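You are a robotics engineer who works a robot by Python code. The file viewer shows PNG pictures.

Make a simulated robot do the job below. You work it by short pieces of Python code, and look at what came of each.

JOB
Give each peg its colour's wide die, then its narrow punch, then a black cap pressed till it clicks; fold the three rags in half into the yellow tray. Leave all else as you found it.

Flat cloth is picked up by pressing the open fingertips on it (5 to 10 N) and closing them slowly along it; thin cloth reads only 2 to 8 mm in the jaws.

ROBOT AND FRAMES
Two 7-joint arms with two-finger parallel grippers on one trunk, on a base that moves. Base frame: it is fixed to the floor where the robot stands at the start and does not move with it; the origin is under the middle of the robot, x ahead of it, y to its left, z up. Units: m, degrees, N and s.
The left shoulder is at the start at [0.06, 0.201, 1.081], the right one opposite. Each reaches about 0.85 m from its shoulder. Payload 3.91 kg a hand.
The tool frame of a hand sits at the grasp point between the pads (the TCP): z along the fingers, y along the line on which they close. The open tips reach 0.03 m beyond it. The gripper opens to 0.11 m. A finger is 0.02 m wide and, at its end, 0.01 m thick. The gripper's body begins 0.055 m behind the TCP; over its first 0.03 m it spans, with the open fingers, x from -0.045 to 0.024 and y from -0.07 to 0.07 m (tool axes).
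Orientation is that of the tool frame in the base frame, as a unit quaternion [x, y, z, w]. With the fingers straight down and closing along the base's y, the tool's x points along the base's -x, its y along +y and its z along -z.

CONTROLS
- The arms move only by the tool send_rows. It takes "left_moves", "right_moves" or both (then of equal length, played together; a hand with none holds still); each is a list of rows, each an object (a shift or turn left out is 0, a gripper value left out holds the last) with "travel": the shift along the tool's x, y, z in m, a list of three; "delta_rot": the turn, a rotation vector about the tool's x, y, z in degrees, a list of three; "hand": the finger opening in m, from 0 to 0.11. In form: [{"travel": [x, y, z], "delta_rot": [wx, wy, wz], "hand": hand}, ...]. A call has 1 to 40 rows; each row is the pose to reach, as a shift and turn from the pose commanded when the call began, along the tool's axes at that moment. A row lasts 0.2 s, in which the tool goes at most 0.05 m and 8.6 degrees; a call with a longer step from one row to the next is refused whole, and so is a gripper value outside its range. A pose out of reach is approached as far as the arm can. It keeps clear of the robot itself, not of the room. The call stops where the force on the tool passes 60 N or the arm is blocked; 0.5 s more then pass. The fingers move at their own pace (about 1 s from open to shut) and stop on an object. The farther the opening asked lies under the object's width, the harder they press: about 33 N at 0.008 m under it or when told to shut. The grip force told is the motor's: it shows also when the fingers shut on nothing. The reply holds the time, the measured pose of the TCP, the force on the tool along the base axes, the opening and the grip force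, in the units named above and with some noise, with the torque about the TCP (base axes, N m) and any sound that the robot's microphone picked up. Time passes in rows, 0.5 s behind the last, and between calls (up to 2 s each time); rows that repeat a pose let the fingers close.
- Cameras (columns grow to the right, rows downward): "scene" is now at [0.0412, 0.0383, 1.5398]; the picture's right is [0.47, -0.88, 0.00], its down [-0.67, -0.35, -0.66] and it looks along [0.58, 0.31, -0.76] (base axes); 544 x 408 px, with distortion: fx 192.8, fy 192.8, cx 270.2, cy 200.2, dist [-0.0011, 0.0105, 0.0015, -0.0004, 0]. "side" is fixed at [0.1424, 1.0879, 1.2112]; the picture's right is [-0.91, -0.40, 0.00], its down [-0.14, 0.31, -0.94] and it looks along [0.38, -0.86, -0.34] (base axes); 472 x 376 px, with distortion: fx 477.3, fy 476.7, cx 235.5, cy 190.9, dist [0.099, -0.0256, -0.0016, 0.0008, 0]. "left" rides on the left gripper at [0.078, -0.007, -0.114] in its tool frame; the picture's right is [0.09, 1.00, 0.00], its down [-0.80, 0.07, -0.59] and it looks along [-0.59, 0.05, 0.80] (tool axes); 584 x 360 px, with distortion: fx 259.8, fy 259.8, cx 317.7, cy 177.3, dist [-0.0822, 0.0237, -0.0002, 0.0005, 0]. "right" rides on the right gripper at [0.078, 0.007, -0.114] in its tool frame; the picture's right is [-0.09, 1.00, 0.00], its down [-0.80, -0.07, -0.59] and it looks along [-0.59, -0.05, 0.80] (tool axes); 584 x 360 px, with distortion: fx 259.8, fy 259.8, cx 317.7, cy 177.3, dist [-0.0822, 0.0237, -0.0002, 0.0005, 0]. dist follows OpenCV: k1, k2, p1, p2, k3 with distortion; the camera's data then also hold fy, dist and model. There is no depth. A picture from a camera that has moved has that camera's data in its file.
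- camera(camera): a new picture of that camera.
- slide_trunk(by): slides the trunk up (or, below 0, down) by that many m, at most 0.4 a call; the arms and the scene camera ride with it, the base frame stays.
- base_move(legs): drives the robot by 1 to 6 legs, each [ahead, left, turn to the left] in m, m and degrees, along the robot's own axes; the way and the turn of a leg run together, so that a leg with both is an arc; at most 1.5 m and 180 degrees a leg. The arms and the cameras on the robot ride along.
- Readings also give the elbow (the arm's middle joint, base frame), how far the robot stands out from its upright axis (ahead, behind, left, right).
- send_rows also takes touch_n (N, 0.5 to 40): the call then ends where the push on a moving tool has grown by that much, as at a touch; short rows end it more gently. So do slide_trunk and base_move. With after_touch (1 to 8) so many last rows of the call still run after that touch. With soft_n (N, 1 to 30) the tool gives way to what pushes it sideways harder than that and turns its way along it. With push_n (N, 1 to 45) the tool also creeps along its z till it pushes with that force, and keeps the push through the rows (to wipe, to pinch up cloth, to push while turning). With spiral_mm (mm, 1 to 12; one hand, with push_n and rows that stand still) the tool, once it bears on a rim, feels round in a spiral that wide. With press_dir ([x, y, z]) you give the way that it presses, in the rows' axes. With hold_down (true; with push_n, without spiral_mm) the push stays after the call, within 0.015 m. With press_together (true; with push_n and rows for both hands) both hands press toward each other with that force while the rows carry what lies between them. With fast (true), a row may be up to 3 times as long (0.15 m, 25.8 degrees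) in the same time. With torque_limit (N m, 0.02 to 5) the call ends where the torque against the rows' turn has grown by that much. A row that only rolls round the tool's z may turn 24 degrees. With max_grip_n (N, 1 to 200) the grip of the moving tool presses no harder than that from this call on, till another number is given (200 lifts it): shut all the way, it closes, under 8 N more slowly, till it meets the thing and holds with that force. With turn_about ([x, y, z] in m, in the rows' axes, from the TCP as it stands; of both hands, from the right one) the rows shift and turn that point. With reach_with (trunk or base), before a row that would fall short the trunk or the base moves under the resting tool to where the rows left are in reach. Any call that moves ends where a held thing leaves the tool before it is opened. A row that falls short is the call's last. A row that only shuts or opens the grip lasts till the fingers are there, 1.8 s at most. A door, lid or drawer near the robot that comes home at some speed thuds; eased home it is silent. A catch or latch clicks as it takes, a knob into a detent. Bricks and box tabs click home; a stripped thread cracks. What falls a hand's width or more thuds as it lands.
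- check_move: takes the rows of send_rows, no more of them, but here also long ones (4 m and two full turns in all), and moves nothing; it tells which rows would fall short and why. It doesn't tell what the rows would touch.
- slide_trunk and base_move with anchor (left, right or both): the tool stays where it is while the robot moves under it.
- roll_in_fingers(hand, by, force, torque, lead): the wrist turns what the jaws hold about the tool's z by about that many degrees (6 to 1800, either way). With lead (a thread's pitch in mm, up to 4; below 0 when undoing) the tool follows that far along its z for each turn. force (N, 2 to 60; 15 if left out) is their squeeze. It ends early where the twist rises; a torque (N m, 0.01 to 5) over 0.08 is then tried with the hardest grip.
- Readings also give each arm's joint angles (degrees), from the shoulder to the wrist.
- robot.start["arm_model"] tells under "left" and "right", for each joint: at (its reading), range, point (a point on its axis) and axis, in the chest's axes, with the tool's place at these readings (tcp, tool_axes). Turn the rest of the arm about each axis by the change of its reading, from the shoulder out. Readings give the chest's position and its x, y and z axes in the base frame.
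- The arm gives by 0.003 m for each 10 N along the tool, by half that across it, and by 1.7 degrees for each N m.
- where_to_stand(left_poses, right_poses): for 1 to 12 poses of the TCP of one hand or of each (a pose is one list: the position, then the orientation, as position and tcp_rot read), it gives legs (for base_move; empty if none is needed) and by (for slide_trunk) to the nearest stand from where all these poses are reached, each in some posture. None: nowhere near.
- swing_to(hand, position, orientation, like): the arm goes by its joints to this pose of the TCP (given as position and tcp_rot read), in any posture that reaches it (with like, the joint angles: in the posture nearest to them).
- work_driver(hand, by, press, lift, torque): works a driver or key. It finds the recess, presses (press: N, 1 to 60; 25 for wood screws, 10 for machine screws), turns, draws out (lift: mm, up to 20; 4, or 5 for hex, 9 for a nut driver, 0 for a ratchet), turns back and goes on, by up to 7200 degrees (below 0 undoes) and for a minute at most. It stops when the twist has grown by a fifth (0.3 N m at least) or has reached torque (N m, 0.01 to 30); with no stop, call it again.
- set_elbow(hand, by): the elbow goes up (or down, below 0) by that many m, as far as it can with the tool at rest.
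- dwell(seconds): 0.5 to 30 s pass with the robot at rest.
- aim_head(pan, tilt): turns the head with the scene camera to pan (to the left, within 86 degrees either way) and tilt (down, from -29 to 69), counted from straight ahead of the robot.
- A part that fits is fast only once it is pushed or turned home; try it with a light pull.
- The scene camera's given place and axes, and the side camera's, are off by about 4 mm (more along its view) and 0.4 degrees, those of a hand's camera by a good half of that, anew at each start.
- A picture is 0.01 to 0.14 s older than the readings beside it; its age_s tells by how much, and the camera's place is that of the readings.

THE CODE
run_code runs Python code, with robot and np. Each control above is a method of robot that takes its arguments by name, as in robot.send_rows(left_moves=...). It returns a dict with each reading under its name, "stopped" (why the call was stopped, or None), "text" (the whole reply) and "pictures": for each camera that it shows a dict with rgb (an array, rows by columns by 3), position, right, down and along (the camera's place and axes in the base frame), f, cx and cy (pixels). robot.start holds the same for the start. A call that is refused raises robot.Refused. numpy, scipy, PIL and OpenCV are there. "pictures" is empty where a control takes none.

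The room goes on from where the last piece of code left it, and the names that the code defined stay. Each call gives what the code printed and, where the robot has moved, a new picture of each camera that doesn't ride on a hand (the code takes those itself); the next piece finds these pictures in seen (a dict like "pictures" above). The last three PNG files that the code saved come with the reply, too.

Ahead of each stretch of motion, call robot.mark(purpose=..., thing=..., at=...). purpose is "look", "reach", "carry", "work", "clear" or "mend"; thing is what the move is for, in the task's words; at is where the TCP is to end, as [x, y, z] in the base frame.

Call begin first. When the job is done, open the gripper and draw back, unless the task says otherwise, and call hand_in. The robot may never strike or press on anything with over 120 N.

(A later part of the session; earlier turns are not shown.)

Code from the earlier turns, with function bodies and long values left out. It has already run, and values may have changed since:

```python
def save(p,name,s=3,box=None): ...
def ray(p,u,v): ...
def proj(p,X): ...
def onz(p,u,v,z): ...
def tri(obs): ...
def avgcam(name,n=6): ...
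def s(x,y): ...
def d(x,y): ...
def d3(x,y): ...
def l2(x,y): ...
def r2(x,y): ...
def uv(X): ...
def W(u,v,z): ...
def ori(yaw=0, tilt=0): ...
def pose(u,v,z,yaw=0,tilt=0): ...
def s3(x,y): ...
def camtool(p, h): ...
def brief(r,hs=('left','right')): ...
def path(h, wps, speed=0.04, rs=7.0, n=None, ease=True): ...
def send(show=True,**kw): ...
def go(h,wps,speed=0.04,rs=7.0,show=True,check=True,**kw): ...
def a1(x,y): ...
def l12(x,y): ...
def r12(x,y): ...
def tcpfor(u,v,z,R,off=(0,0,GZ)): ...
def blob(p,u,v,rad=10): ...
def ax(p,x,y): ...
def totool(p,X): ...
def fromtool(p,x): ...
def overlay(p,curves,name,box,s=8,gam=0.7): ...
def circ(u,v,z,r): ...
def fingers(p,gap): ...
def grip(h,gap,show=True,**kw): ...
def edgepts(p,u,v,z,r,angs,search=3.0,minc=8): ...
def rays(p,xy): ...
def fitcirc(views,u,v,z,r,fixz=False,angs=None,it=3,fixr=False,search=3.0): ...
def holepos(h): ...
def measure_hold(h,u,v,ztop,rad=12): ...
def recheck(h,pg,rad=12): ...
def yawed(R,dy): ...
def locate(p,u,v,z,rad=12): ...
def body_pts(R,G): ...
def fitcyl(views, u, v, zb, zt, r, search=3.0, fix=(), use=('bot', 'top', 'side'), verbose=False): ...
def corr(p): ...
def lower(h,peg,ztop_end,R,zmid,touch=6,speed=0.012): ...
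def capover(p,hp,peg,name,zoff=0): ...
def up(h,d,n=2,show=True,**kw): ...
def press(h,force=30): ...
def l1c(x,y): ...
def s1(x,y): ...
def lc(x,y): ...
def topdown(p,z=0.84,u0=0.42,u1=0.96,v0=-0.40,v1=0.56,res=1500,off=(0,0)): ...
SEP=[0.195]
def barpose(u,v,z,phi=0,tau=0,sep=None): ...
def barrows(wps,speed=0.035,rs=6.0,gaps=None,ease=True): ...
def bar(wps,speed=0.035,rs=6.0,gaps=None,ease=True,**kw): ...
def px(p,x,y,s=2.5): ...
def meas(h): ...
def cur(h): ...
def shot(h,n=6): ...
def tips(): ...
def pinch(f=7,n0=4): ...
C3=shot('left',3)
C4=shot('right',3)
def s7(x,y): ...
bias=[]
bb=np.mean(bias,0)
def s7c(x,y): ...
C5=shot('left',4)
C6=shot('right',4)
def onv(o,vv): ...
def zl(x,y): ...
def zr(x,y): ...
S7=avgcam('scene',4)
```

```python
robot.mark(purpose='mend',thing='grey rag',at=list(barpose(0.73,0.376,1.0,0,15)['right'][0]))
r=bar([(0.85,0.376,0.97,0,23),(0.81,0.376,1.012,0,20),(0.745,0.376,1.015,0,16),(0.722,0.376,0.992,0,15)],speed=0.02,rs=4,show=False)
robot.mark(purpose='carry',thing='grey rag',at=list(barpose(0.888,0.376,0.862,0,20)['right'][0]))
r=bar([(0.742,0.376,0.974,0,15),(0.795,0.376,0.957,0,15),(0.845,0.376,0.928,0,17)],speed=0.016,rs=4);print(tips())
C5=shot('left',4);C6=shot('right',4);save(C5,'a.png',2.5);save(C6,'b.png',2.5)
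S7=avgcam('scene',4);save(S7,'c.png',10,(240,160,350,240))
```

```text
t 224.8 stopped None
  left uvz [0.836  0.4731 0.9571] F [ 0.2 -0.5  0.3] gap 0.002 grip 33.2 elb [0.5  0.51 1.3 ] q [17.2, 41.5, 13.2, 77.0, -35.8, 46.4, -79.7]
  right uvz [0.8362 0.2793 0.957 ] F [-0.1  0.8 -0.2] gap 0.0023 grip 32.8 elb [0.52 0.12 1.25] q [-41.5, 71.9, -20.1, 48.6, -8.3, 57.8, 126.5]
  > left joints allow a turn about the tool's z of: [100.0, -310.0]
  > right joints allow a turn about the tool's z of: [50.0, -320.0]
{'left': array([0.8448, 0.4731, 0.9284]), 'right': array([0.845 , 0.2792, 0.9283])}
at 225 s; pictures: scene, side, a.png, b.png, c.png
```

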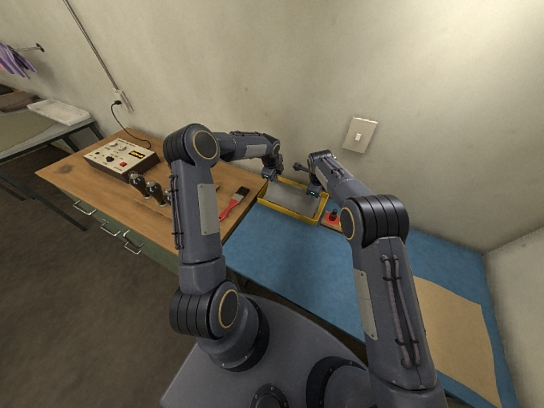

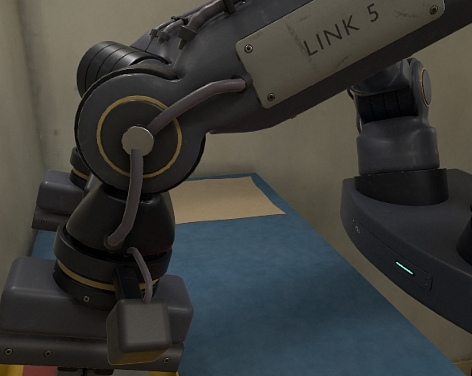

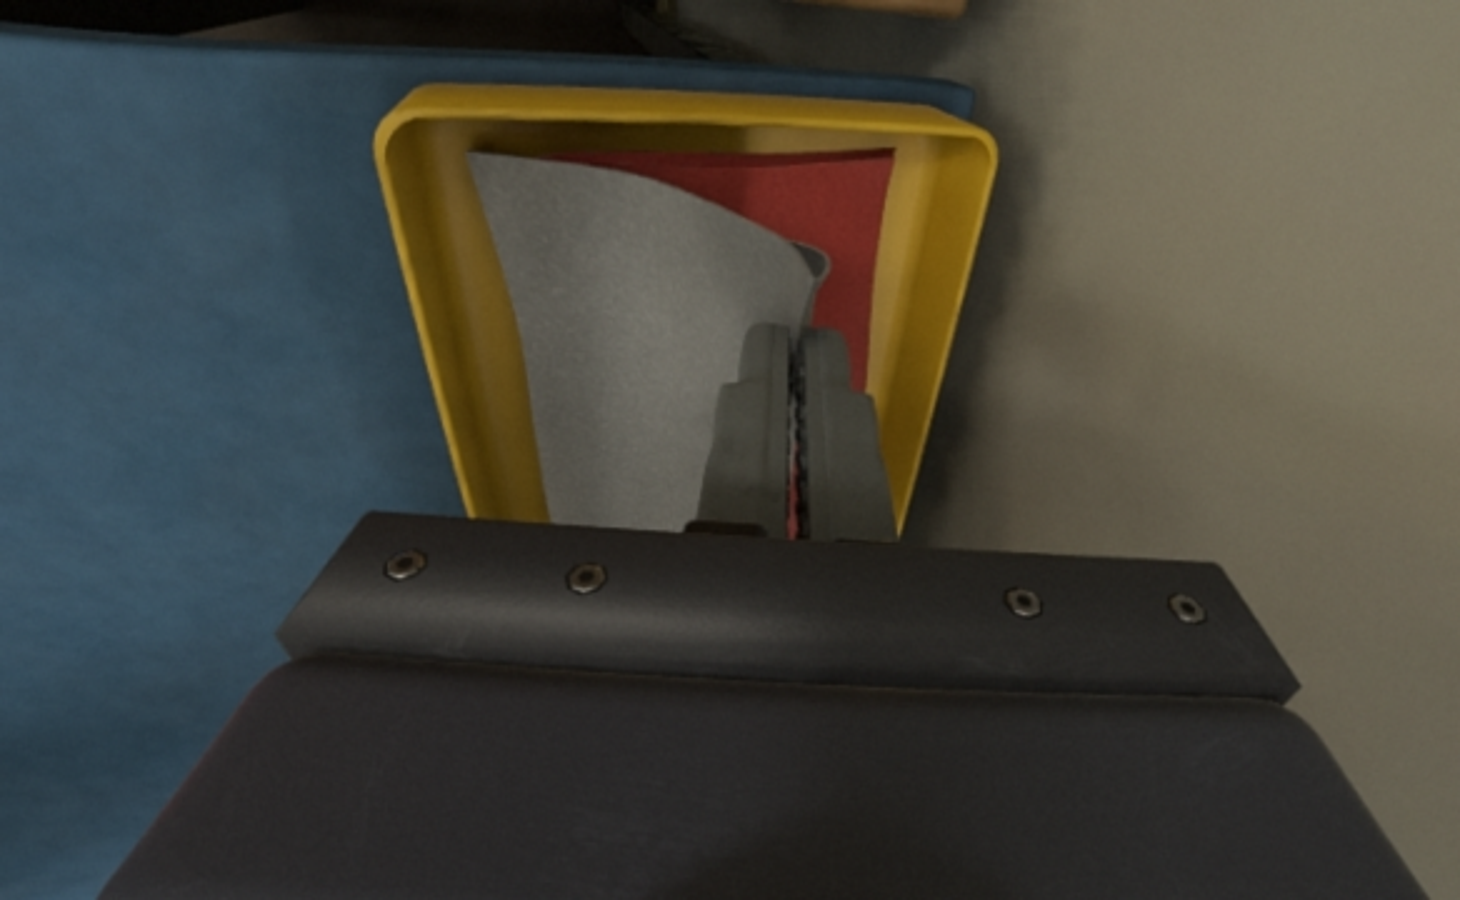

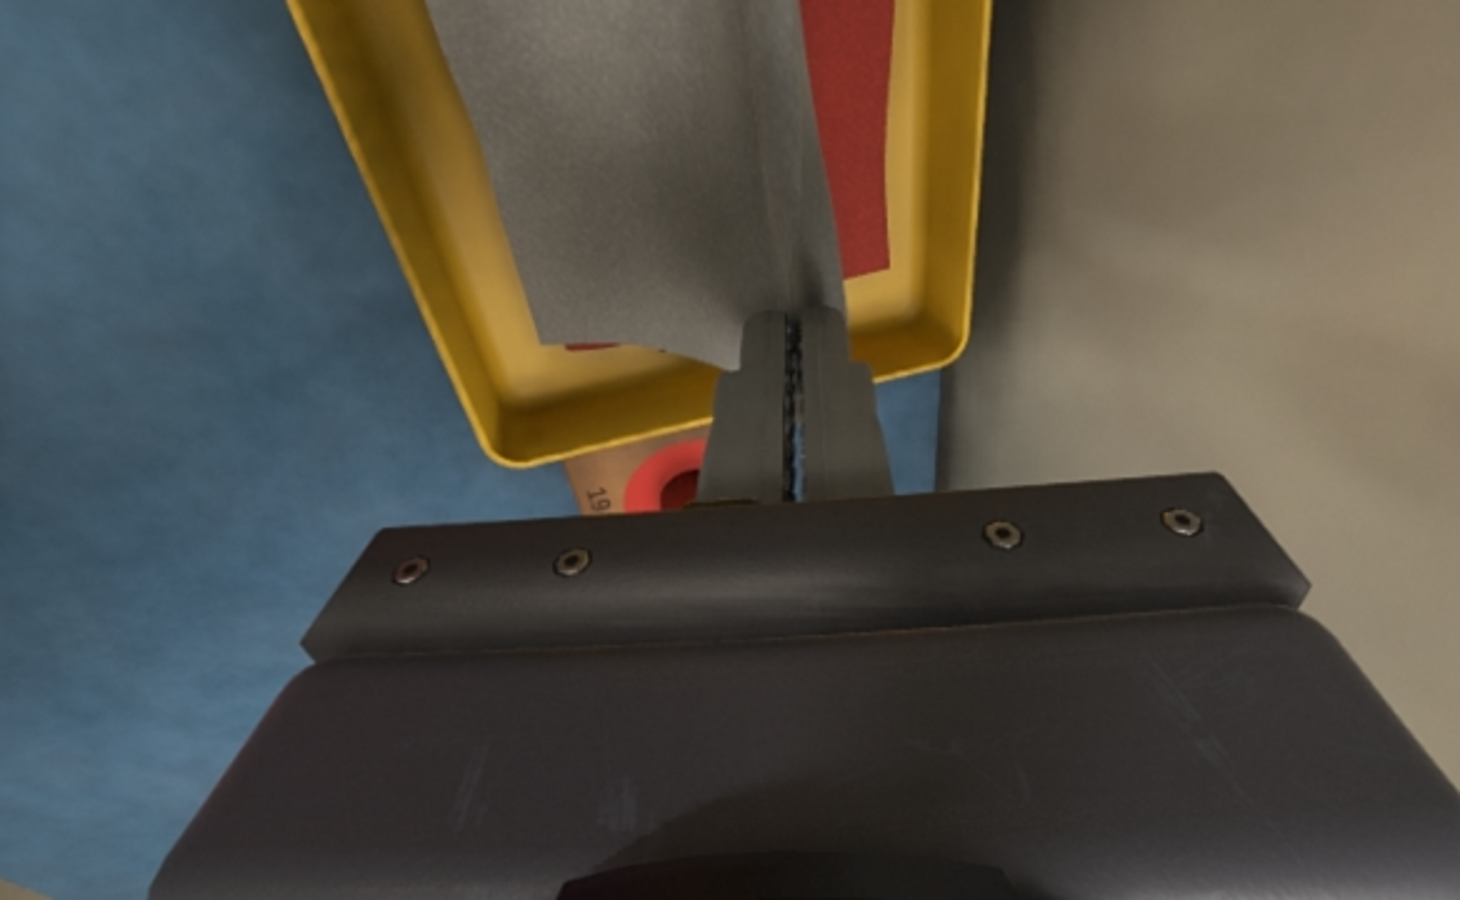

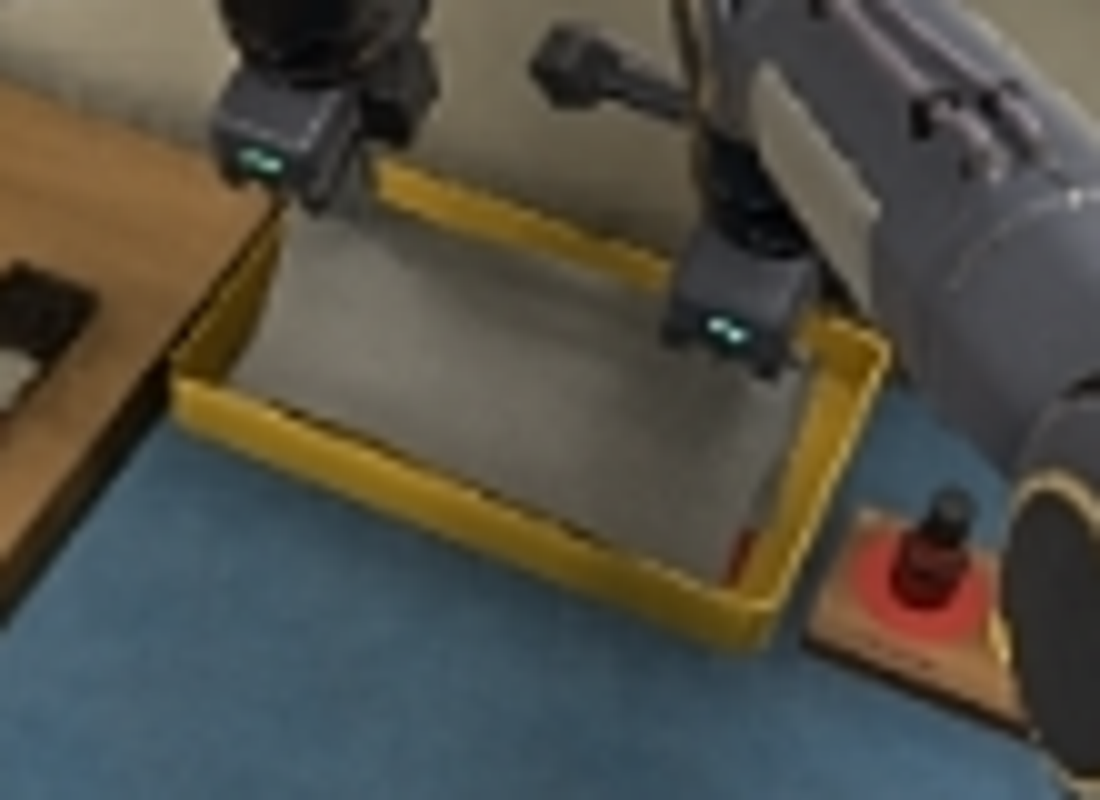

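```python
print(uv(onz(*px(C5,468,152),0.848)).round(3),uv(onz(*px(C6,541,344),0.848)).round(3))
r=bar([(0.873,0.376,0.894,0,19),(0.889,0.376,0.863,0,20)],speed=0.013,rs=4);print(tips())
C5=shot('left',4);C6=shot('right',4);save(C5,'a.png',2.5);save(C6,'b.png',2.5)
```

```text
[0.767 0.504 0.848] [0.774 0.26  0.848]
t 226.8 stopped None
  left uvz [0.8792 0.4718 0.8911] F [-0.1  0.1  0.7] gap 0.002 grip 32.6 elb [0.54 0.51 1.24] q [17.3, 52.8, 11.5, 69.0, -38.1, 39.8, -80.1]
  right uvz [0.8789 0.2805 0.8914] F [-0.2  0.2 -0.3] gap 0.0023 grip 33.0 elb [0.55 0.13 1.19] q [-36.6, 83.0, -20.8, 37.4, -8.5, 54.1, 125.9]
  > left joints allow a turn about the tool's z of: [100.0, -300.0]
  > right joints allow a turn about the tool's z of: [50.0, -310.0]
{'left': array([0.8894, 0.4718, 0.8629]), 'right': array([0.8892, 0.2805, 0.8632])}
at 227 s; pictures: scene, side, a.png, b.png
```

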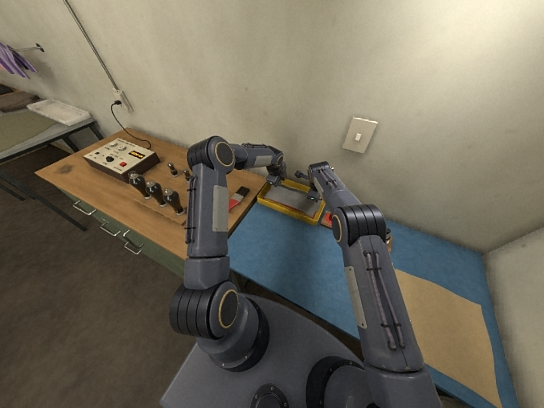

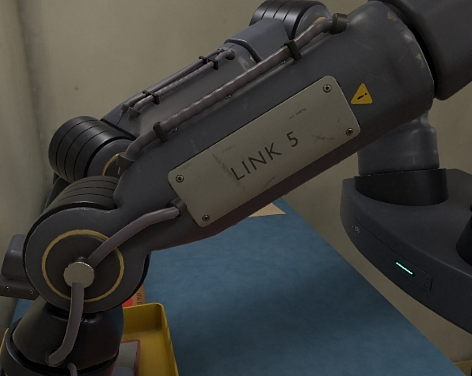

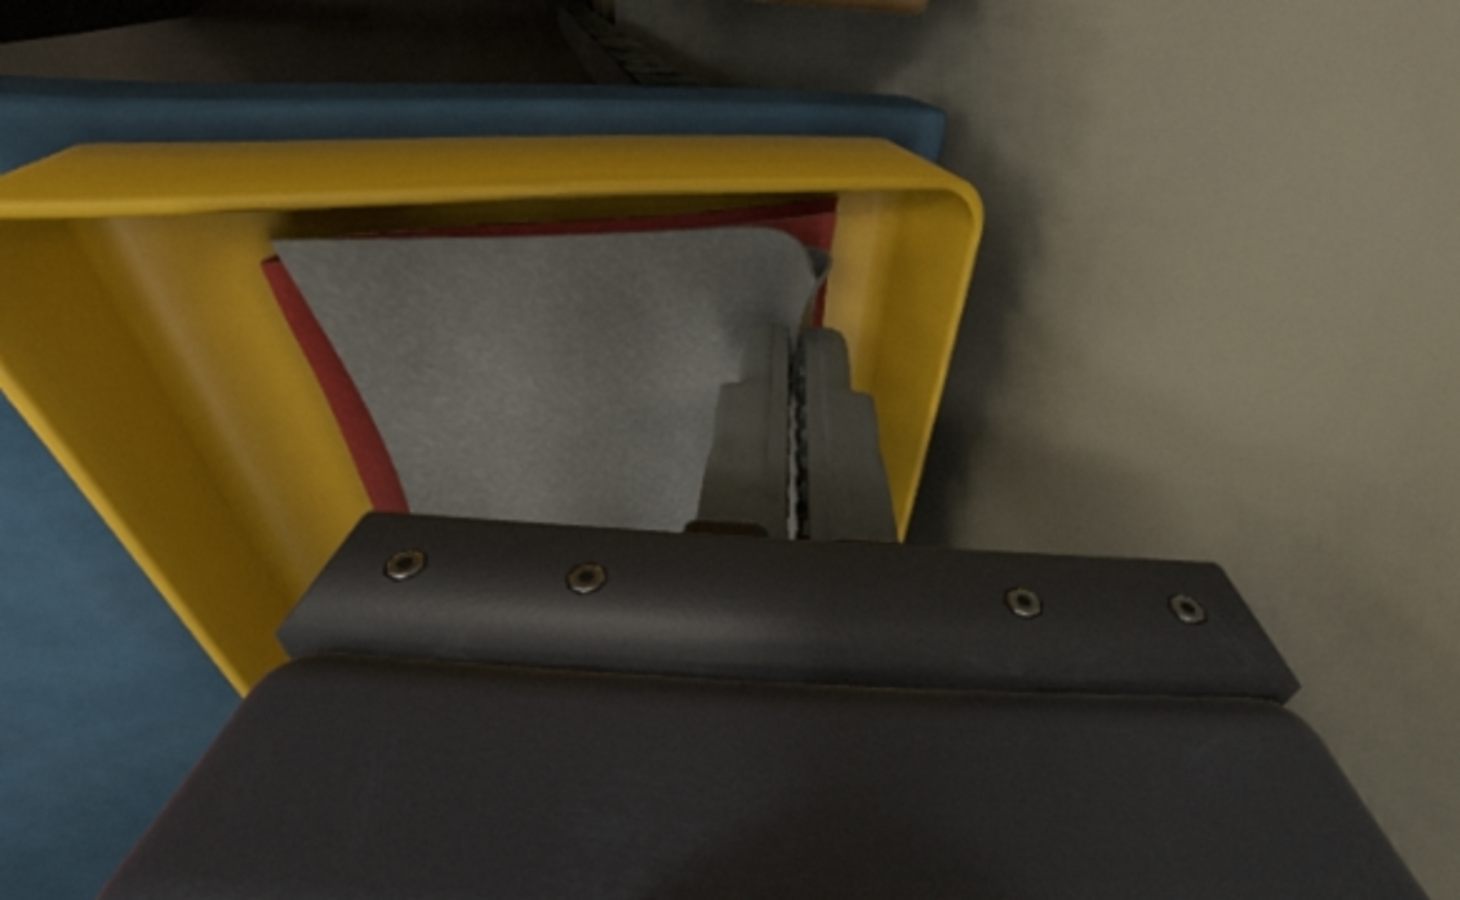

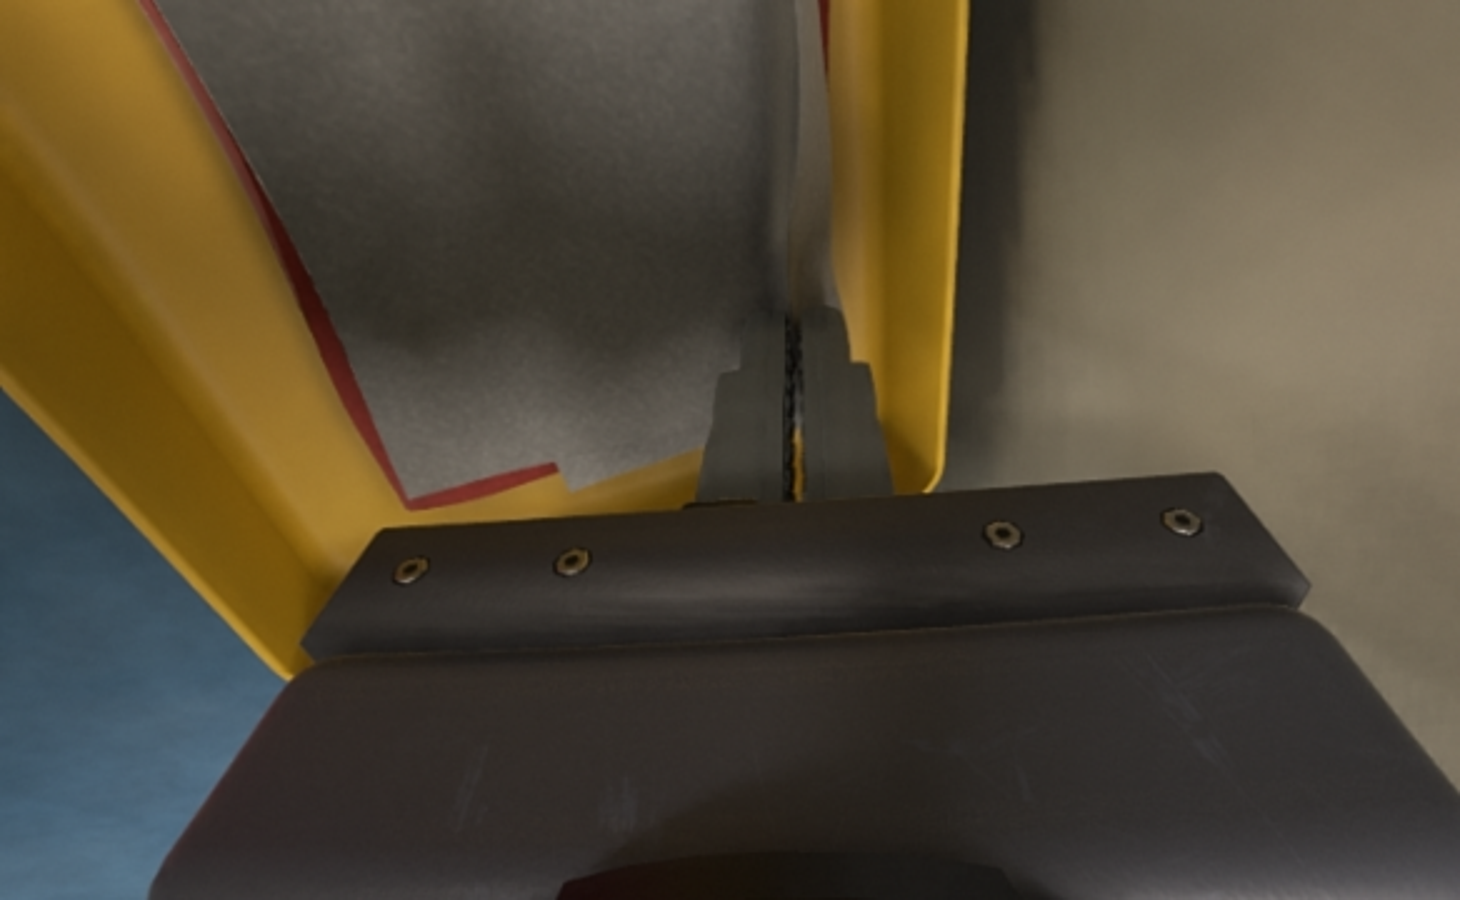

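```python
print('top corner R',uv(onz(*px(C6,410,500),0.848)).round(3),'low corner R',uv(onz(*px(C6,570,492),0.847)).round(3),uv(onz(*px(C6,555,463),0.847)).round(3))
print('top corner L',uv(onz(*px(C5,272,241),0.85)).round(3))
overlay(C6,[],'a.png',(140,100,380,215),6,0.6)
overlay(C5,[],'b.png',(90,60,370,160),5,0.6)
S7=avgcam('scene',6);save(S7,'c.png',10,(240,160,350,240))
```

```text
top corner R [0.785 0.258 0.848] low corner R [0.824 0.246 0.847] [0.823 0.257 0.847]
top corner L [0.784 0.505 0.85 ]
at 227 s; pictures: a.png, b.png, c.png
```

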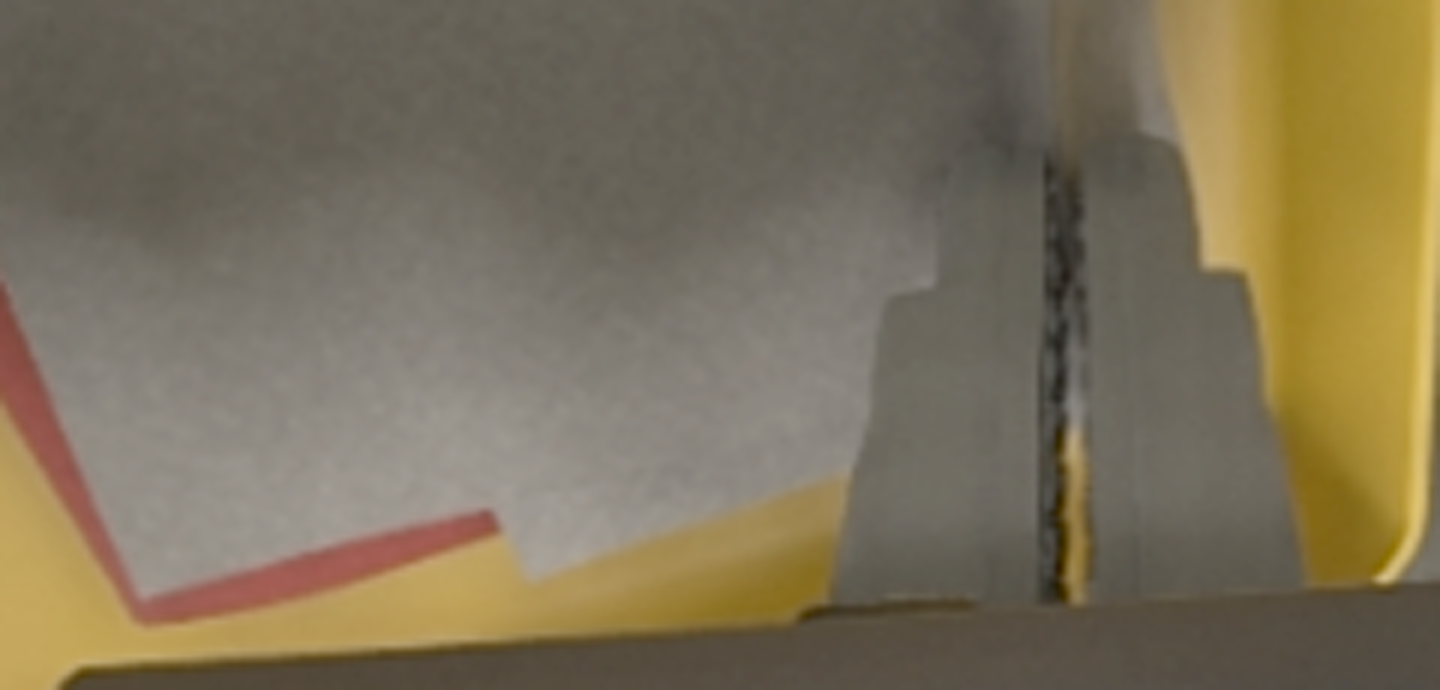

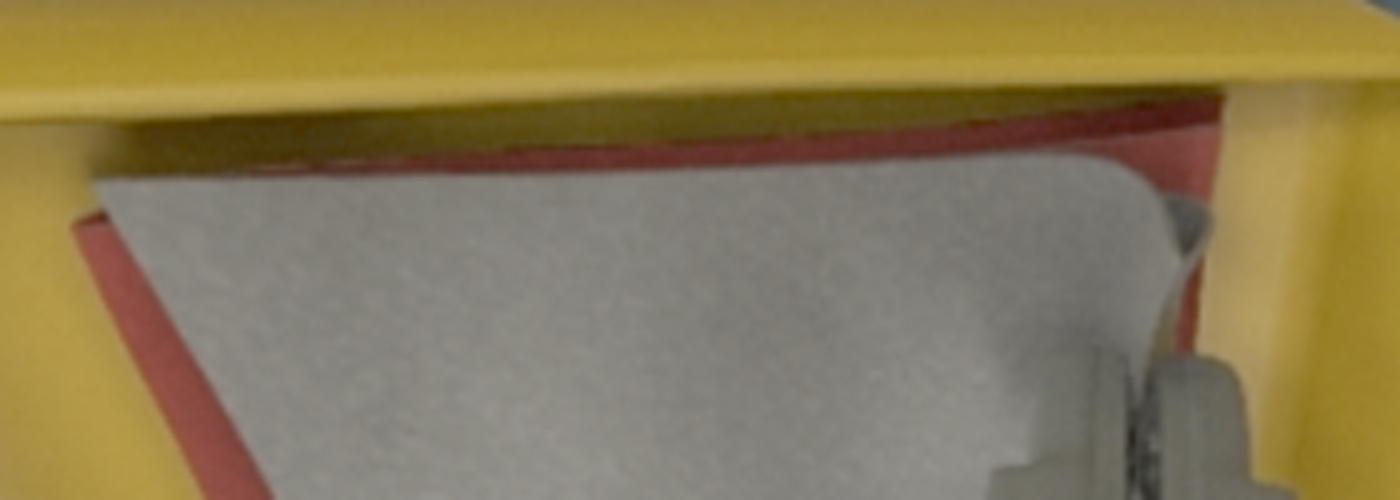

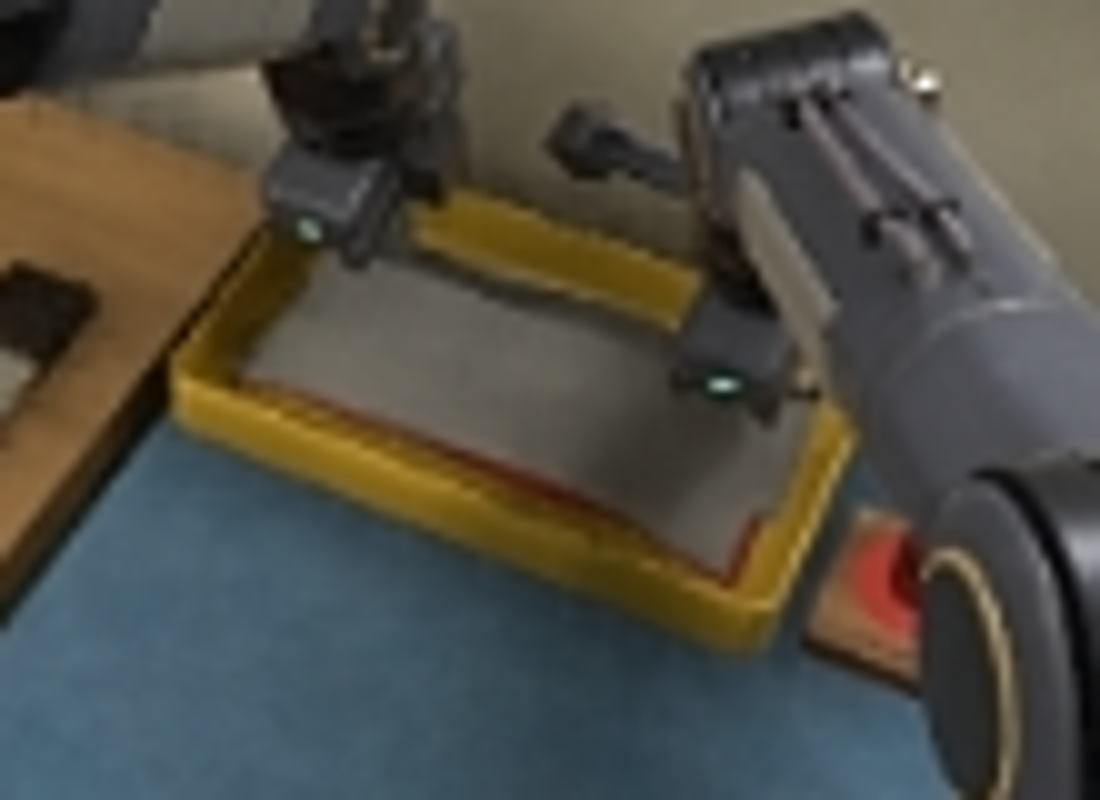

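```python
print('after pinch L',[uv(onz(*px(C3,*q),0.84)).round(4) for q in [(296,196),(1250,294)]],uv(C3['tcp']).round(4))
print('after pinch R',[uv(onz(*px(C4,*q),0.839)).round(4) for q in [(416,447),(1181,408)]],uv(C4['tcp']).round(4))
for q,vv in [((800,872),0.285),((810,898),0.287),((688,620),0.037),((693,640),0.037),((672,480),0.037),((712,690),0.12),((745,775),0.19)]:
    print(q,onv(d3(*q),vv))
overlay(C4,[],'a.png',(260,60,380,210),7,0.7)
```

```text
after pinch L [array([0.4835, 0.2125, 0.84  ]), array([0.7064, 0.195 , 0.84  ])] [0.596  0.1728 0.8713]
after pinch R [array([ 0.4699, -0.0362,  0.839 ]), array([ 0.6863, -0.0548,  0.839 ])] [ 0.5843 -0.0214  0.8718]
(800, 872) [0.632 0.285 0.906]
(810, 898) [0.628 0.287 0.895]
(688, 620) [0.613 0.037 0.917]
(693, 640) [0.61  0.037 0.904]
(672, 480) [0.622 0.037 0.998]
(712, 690) [0.622 0.12  0.911]
(745, 775) [0.626 0.19  0.9  ]
at 227 s; pictures: a.png
```

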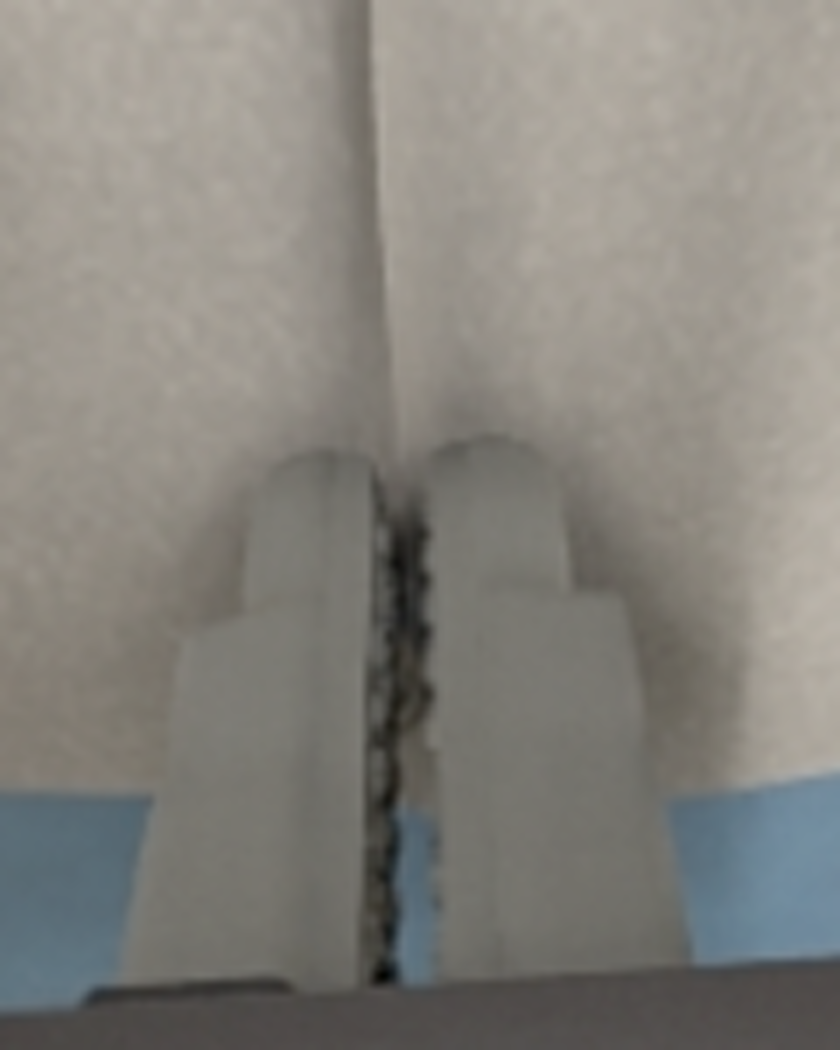

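```python
SEP[0]=0.194
robot.mark(purpose='mend',thing='grey rag',at=list(barpose(0.878,0.376,0.985,0,33)['right'][0]))
r=bar([(0.862,0.376,0.90,0,21),(0.842,0.376,0.95,0,25),(0.852,0.376,0.984,0,30),(0.878,0.376,0.986,0,33)],speed=0.015,rs=4);print(tips())
C5=shot('left',4);C6=shot('right',4);save(C5,'a.png',2.5);save(C6,'b.png',2.5)
S7=avgcam('scene',6);save(S7,'c.png',8,(230,140,370,250))
```

```text
t 229.6 stopped None
  left uvz [0.8616 0.473  1.0106] F [-0.3 -0.7  0.8] gap 0.0023 grip 32.8 elb [0.47 0.51 1.32] q [16.8, 35.2, 12.8, 82.2, -38.4, 31.9, -76.9]
  right uvz [0.8621 0.2785 1.0113] F [ 0.1  0.8 -0.4] gap 0.0023 grip 32.9 elb [0.49 0.13 1.28] q [-47.9, 67.4, -28.0, 55.3, -12.7, 44.9, 131.3]
  > left joints allow a turn about the tool's z of: [110.0, -310.0]
  > right joints allow a turn about the tool's z of: [60.0, -320.0]
{'left': array([0.8779, 0.4729, 0.9854]), 'right': array([0.8783, 0.2785, 0.9861])}
at 231 s; pictures: scene, side, a.png, b.png, c.png
```

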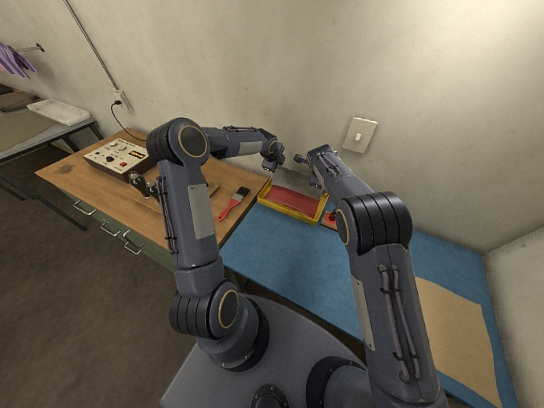

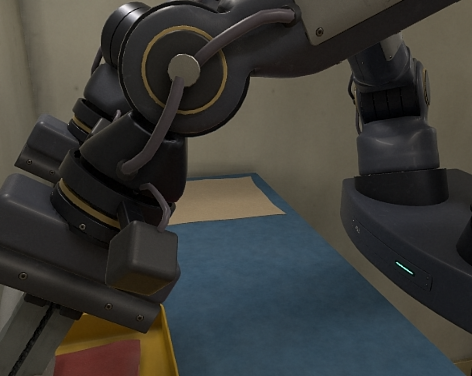

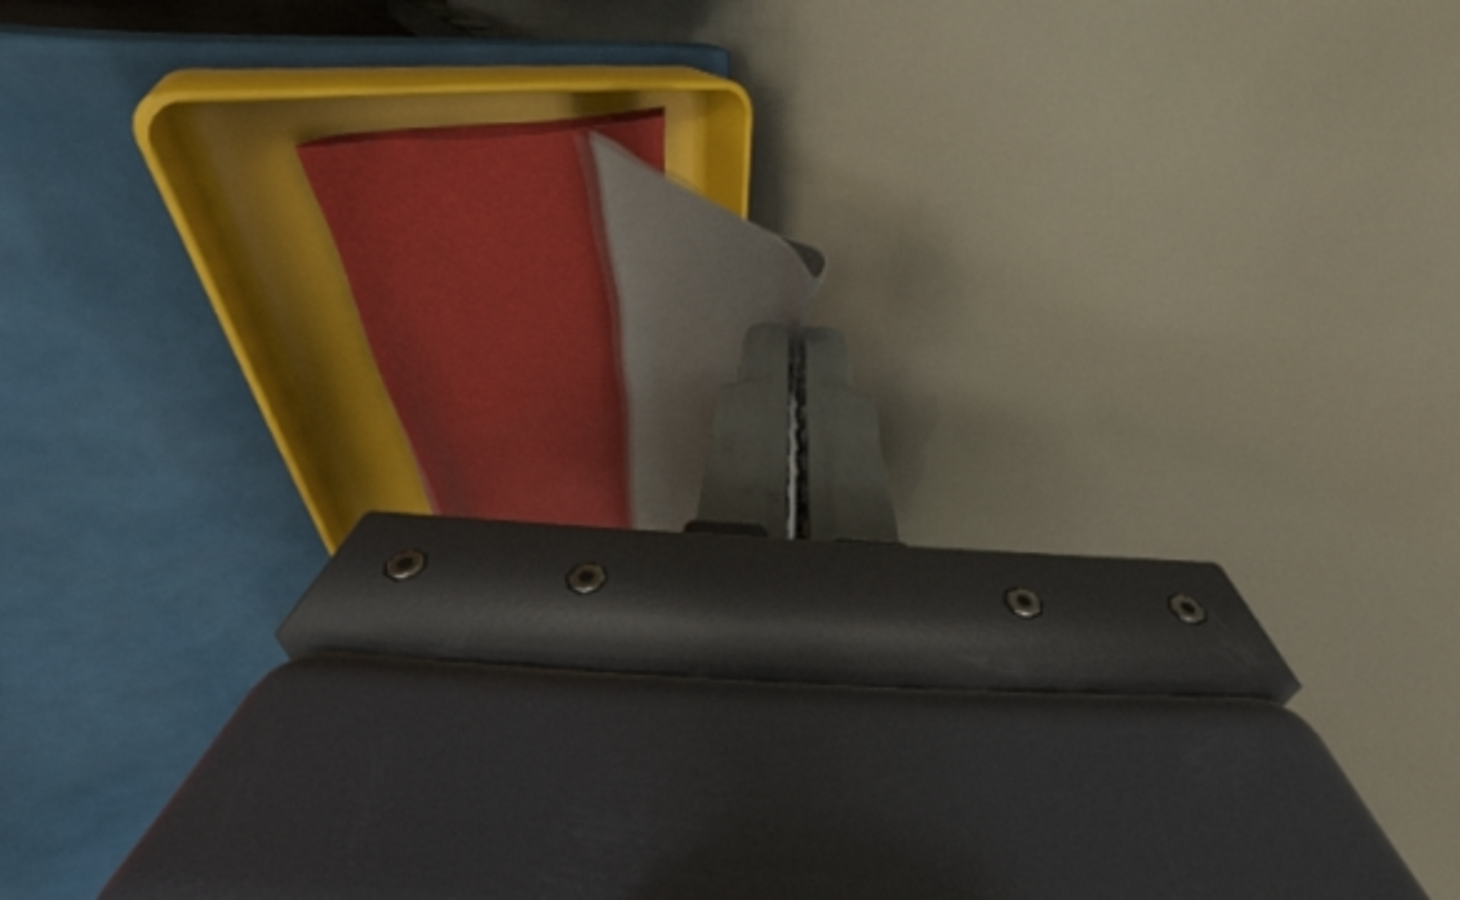

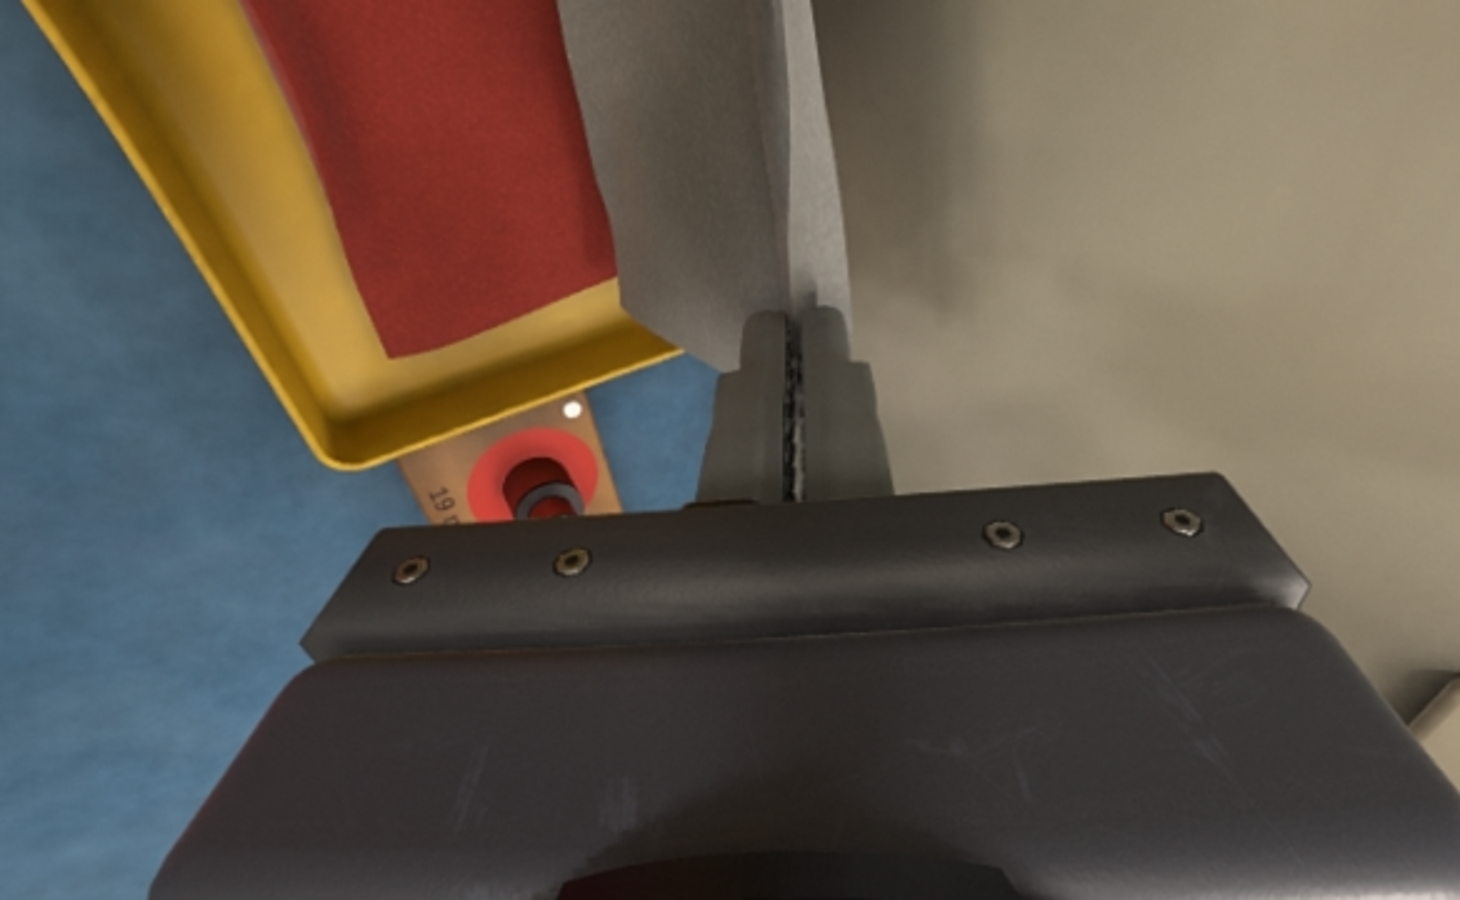

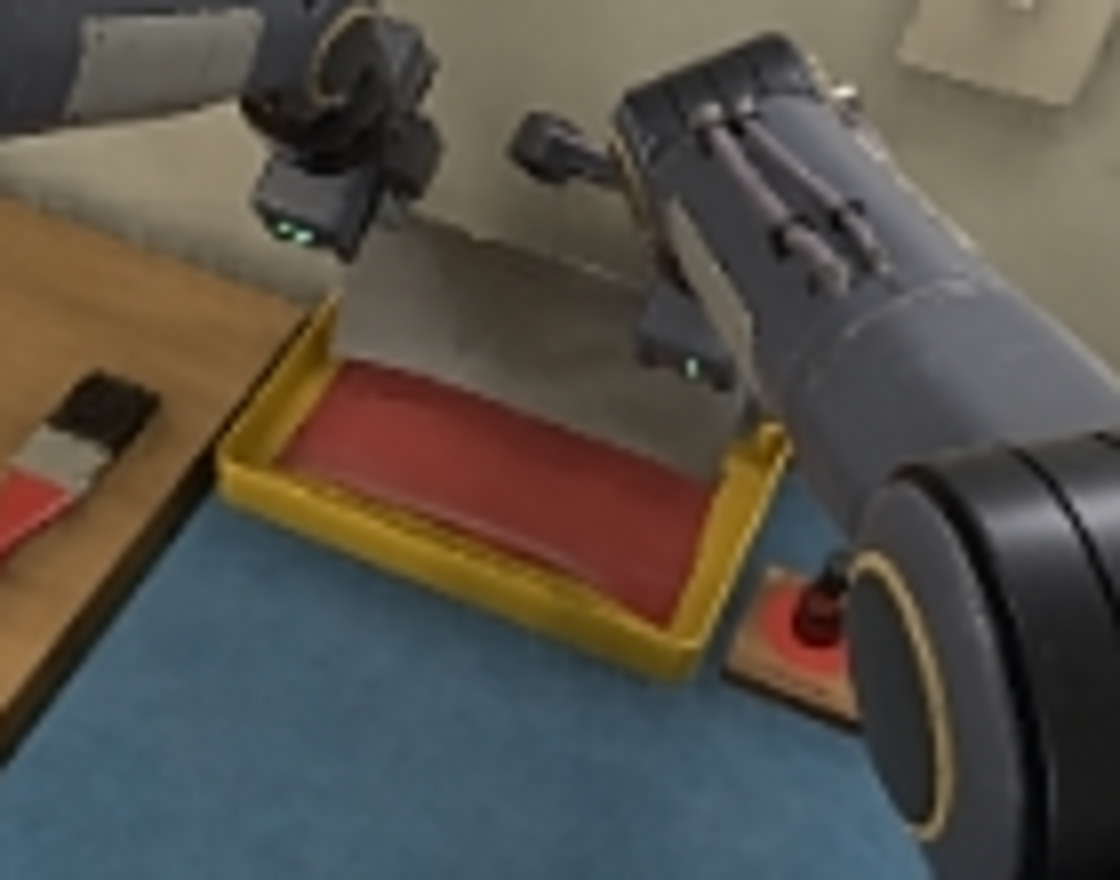

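```python
C5=shot('left',4);C6=shot('right',4);S7=avgcam('scene',6)
overlay(C5,[],'a.png',(220,35,350,140),9,0.6)
overlay(C6,[],'b.png',(215,0,360,160),7,0.6)
save({'rgb':(255*(S7['rgb']/255)**0.6).astype(np.uint8)},'c.png',14,(260,160,340,215))
```

```text
at 231 s; pictures: a.png, b.png, c.png
```

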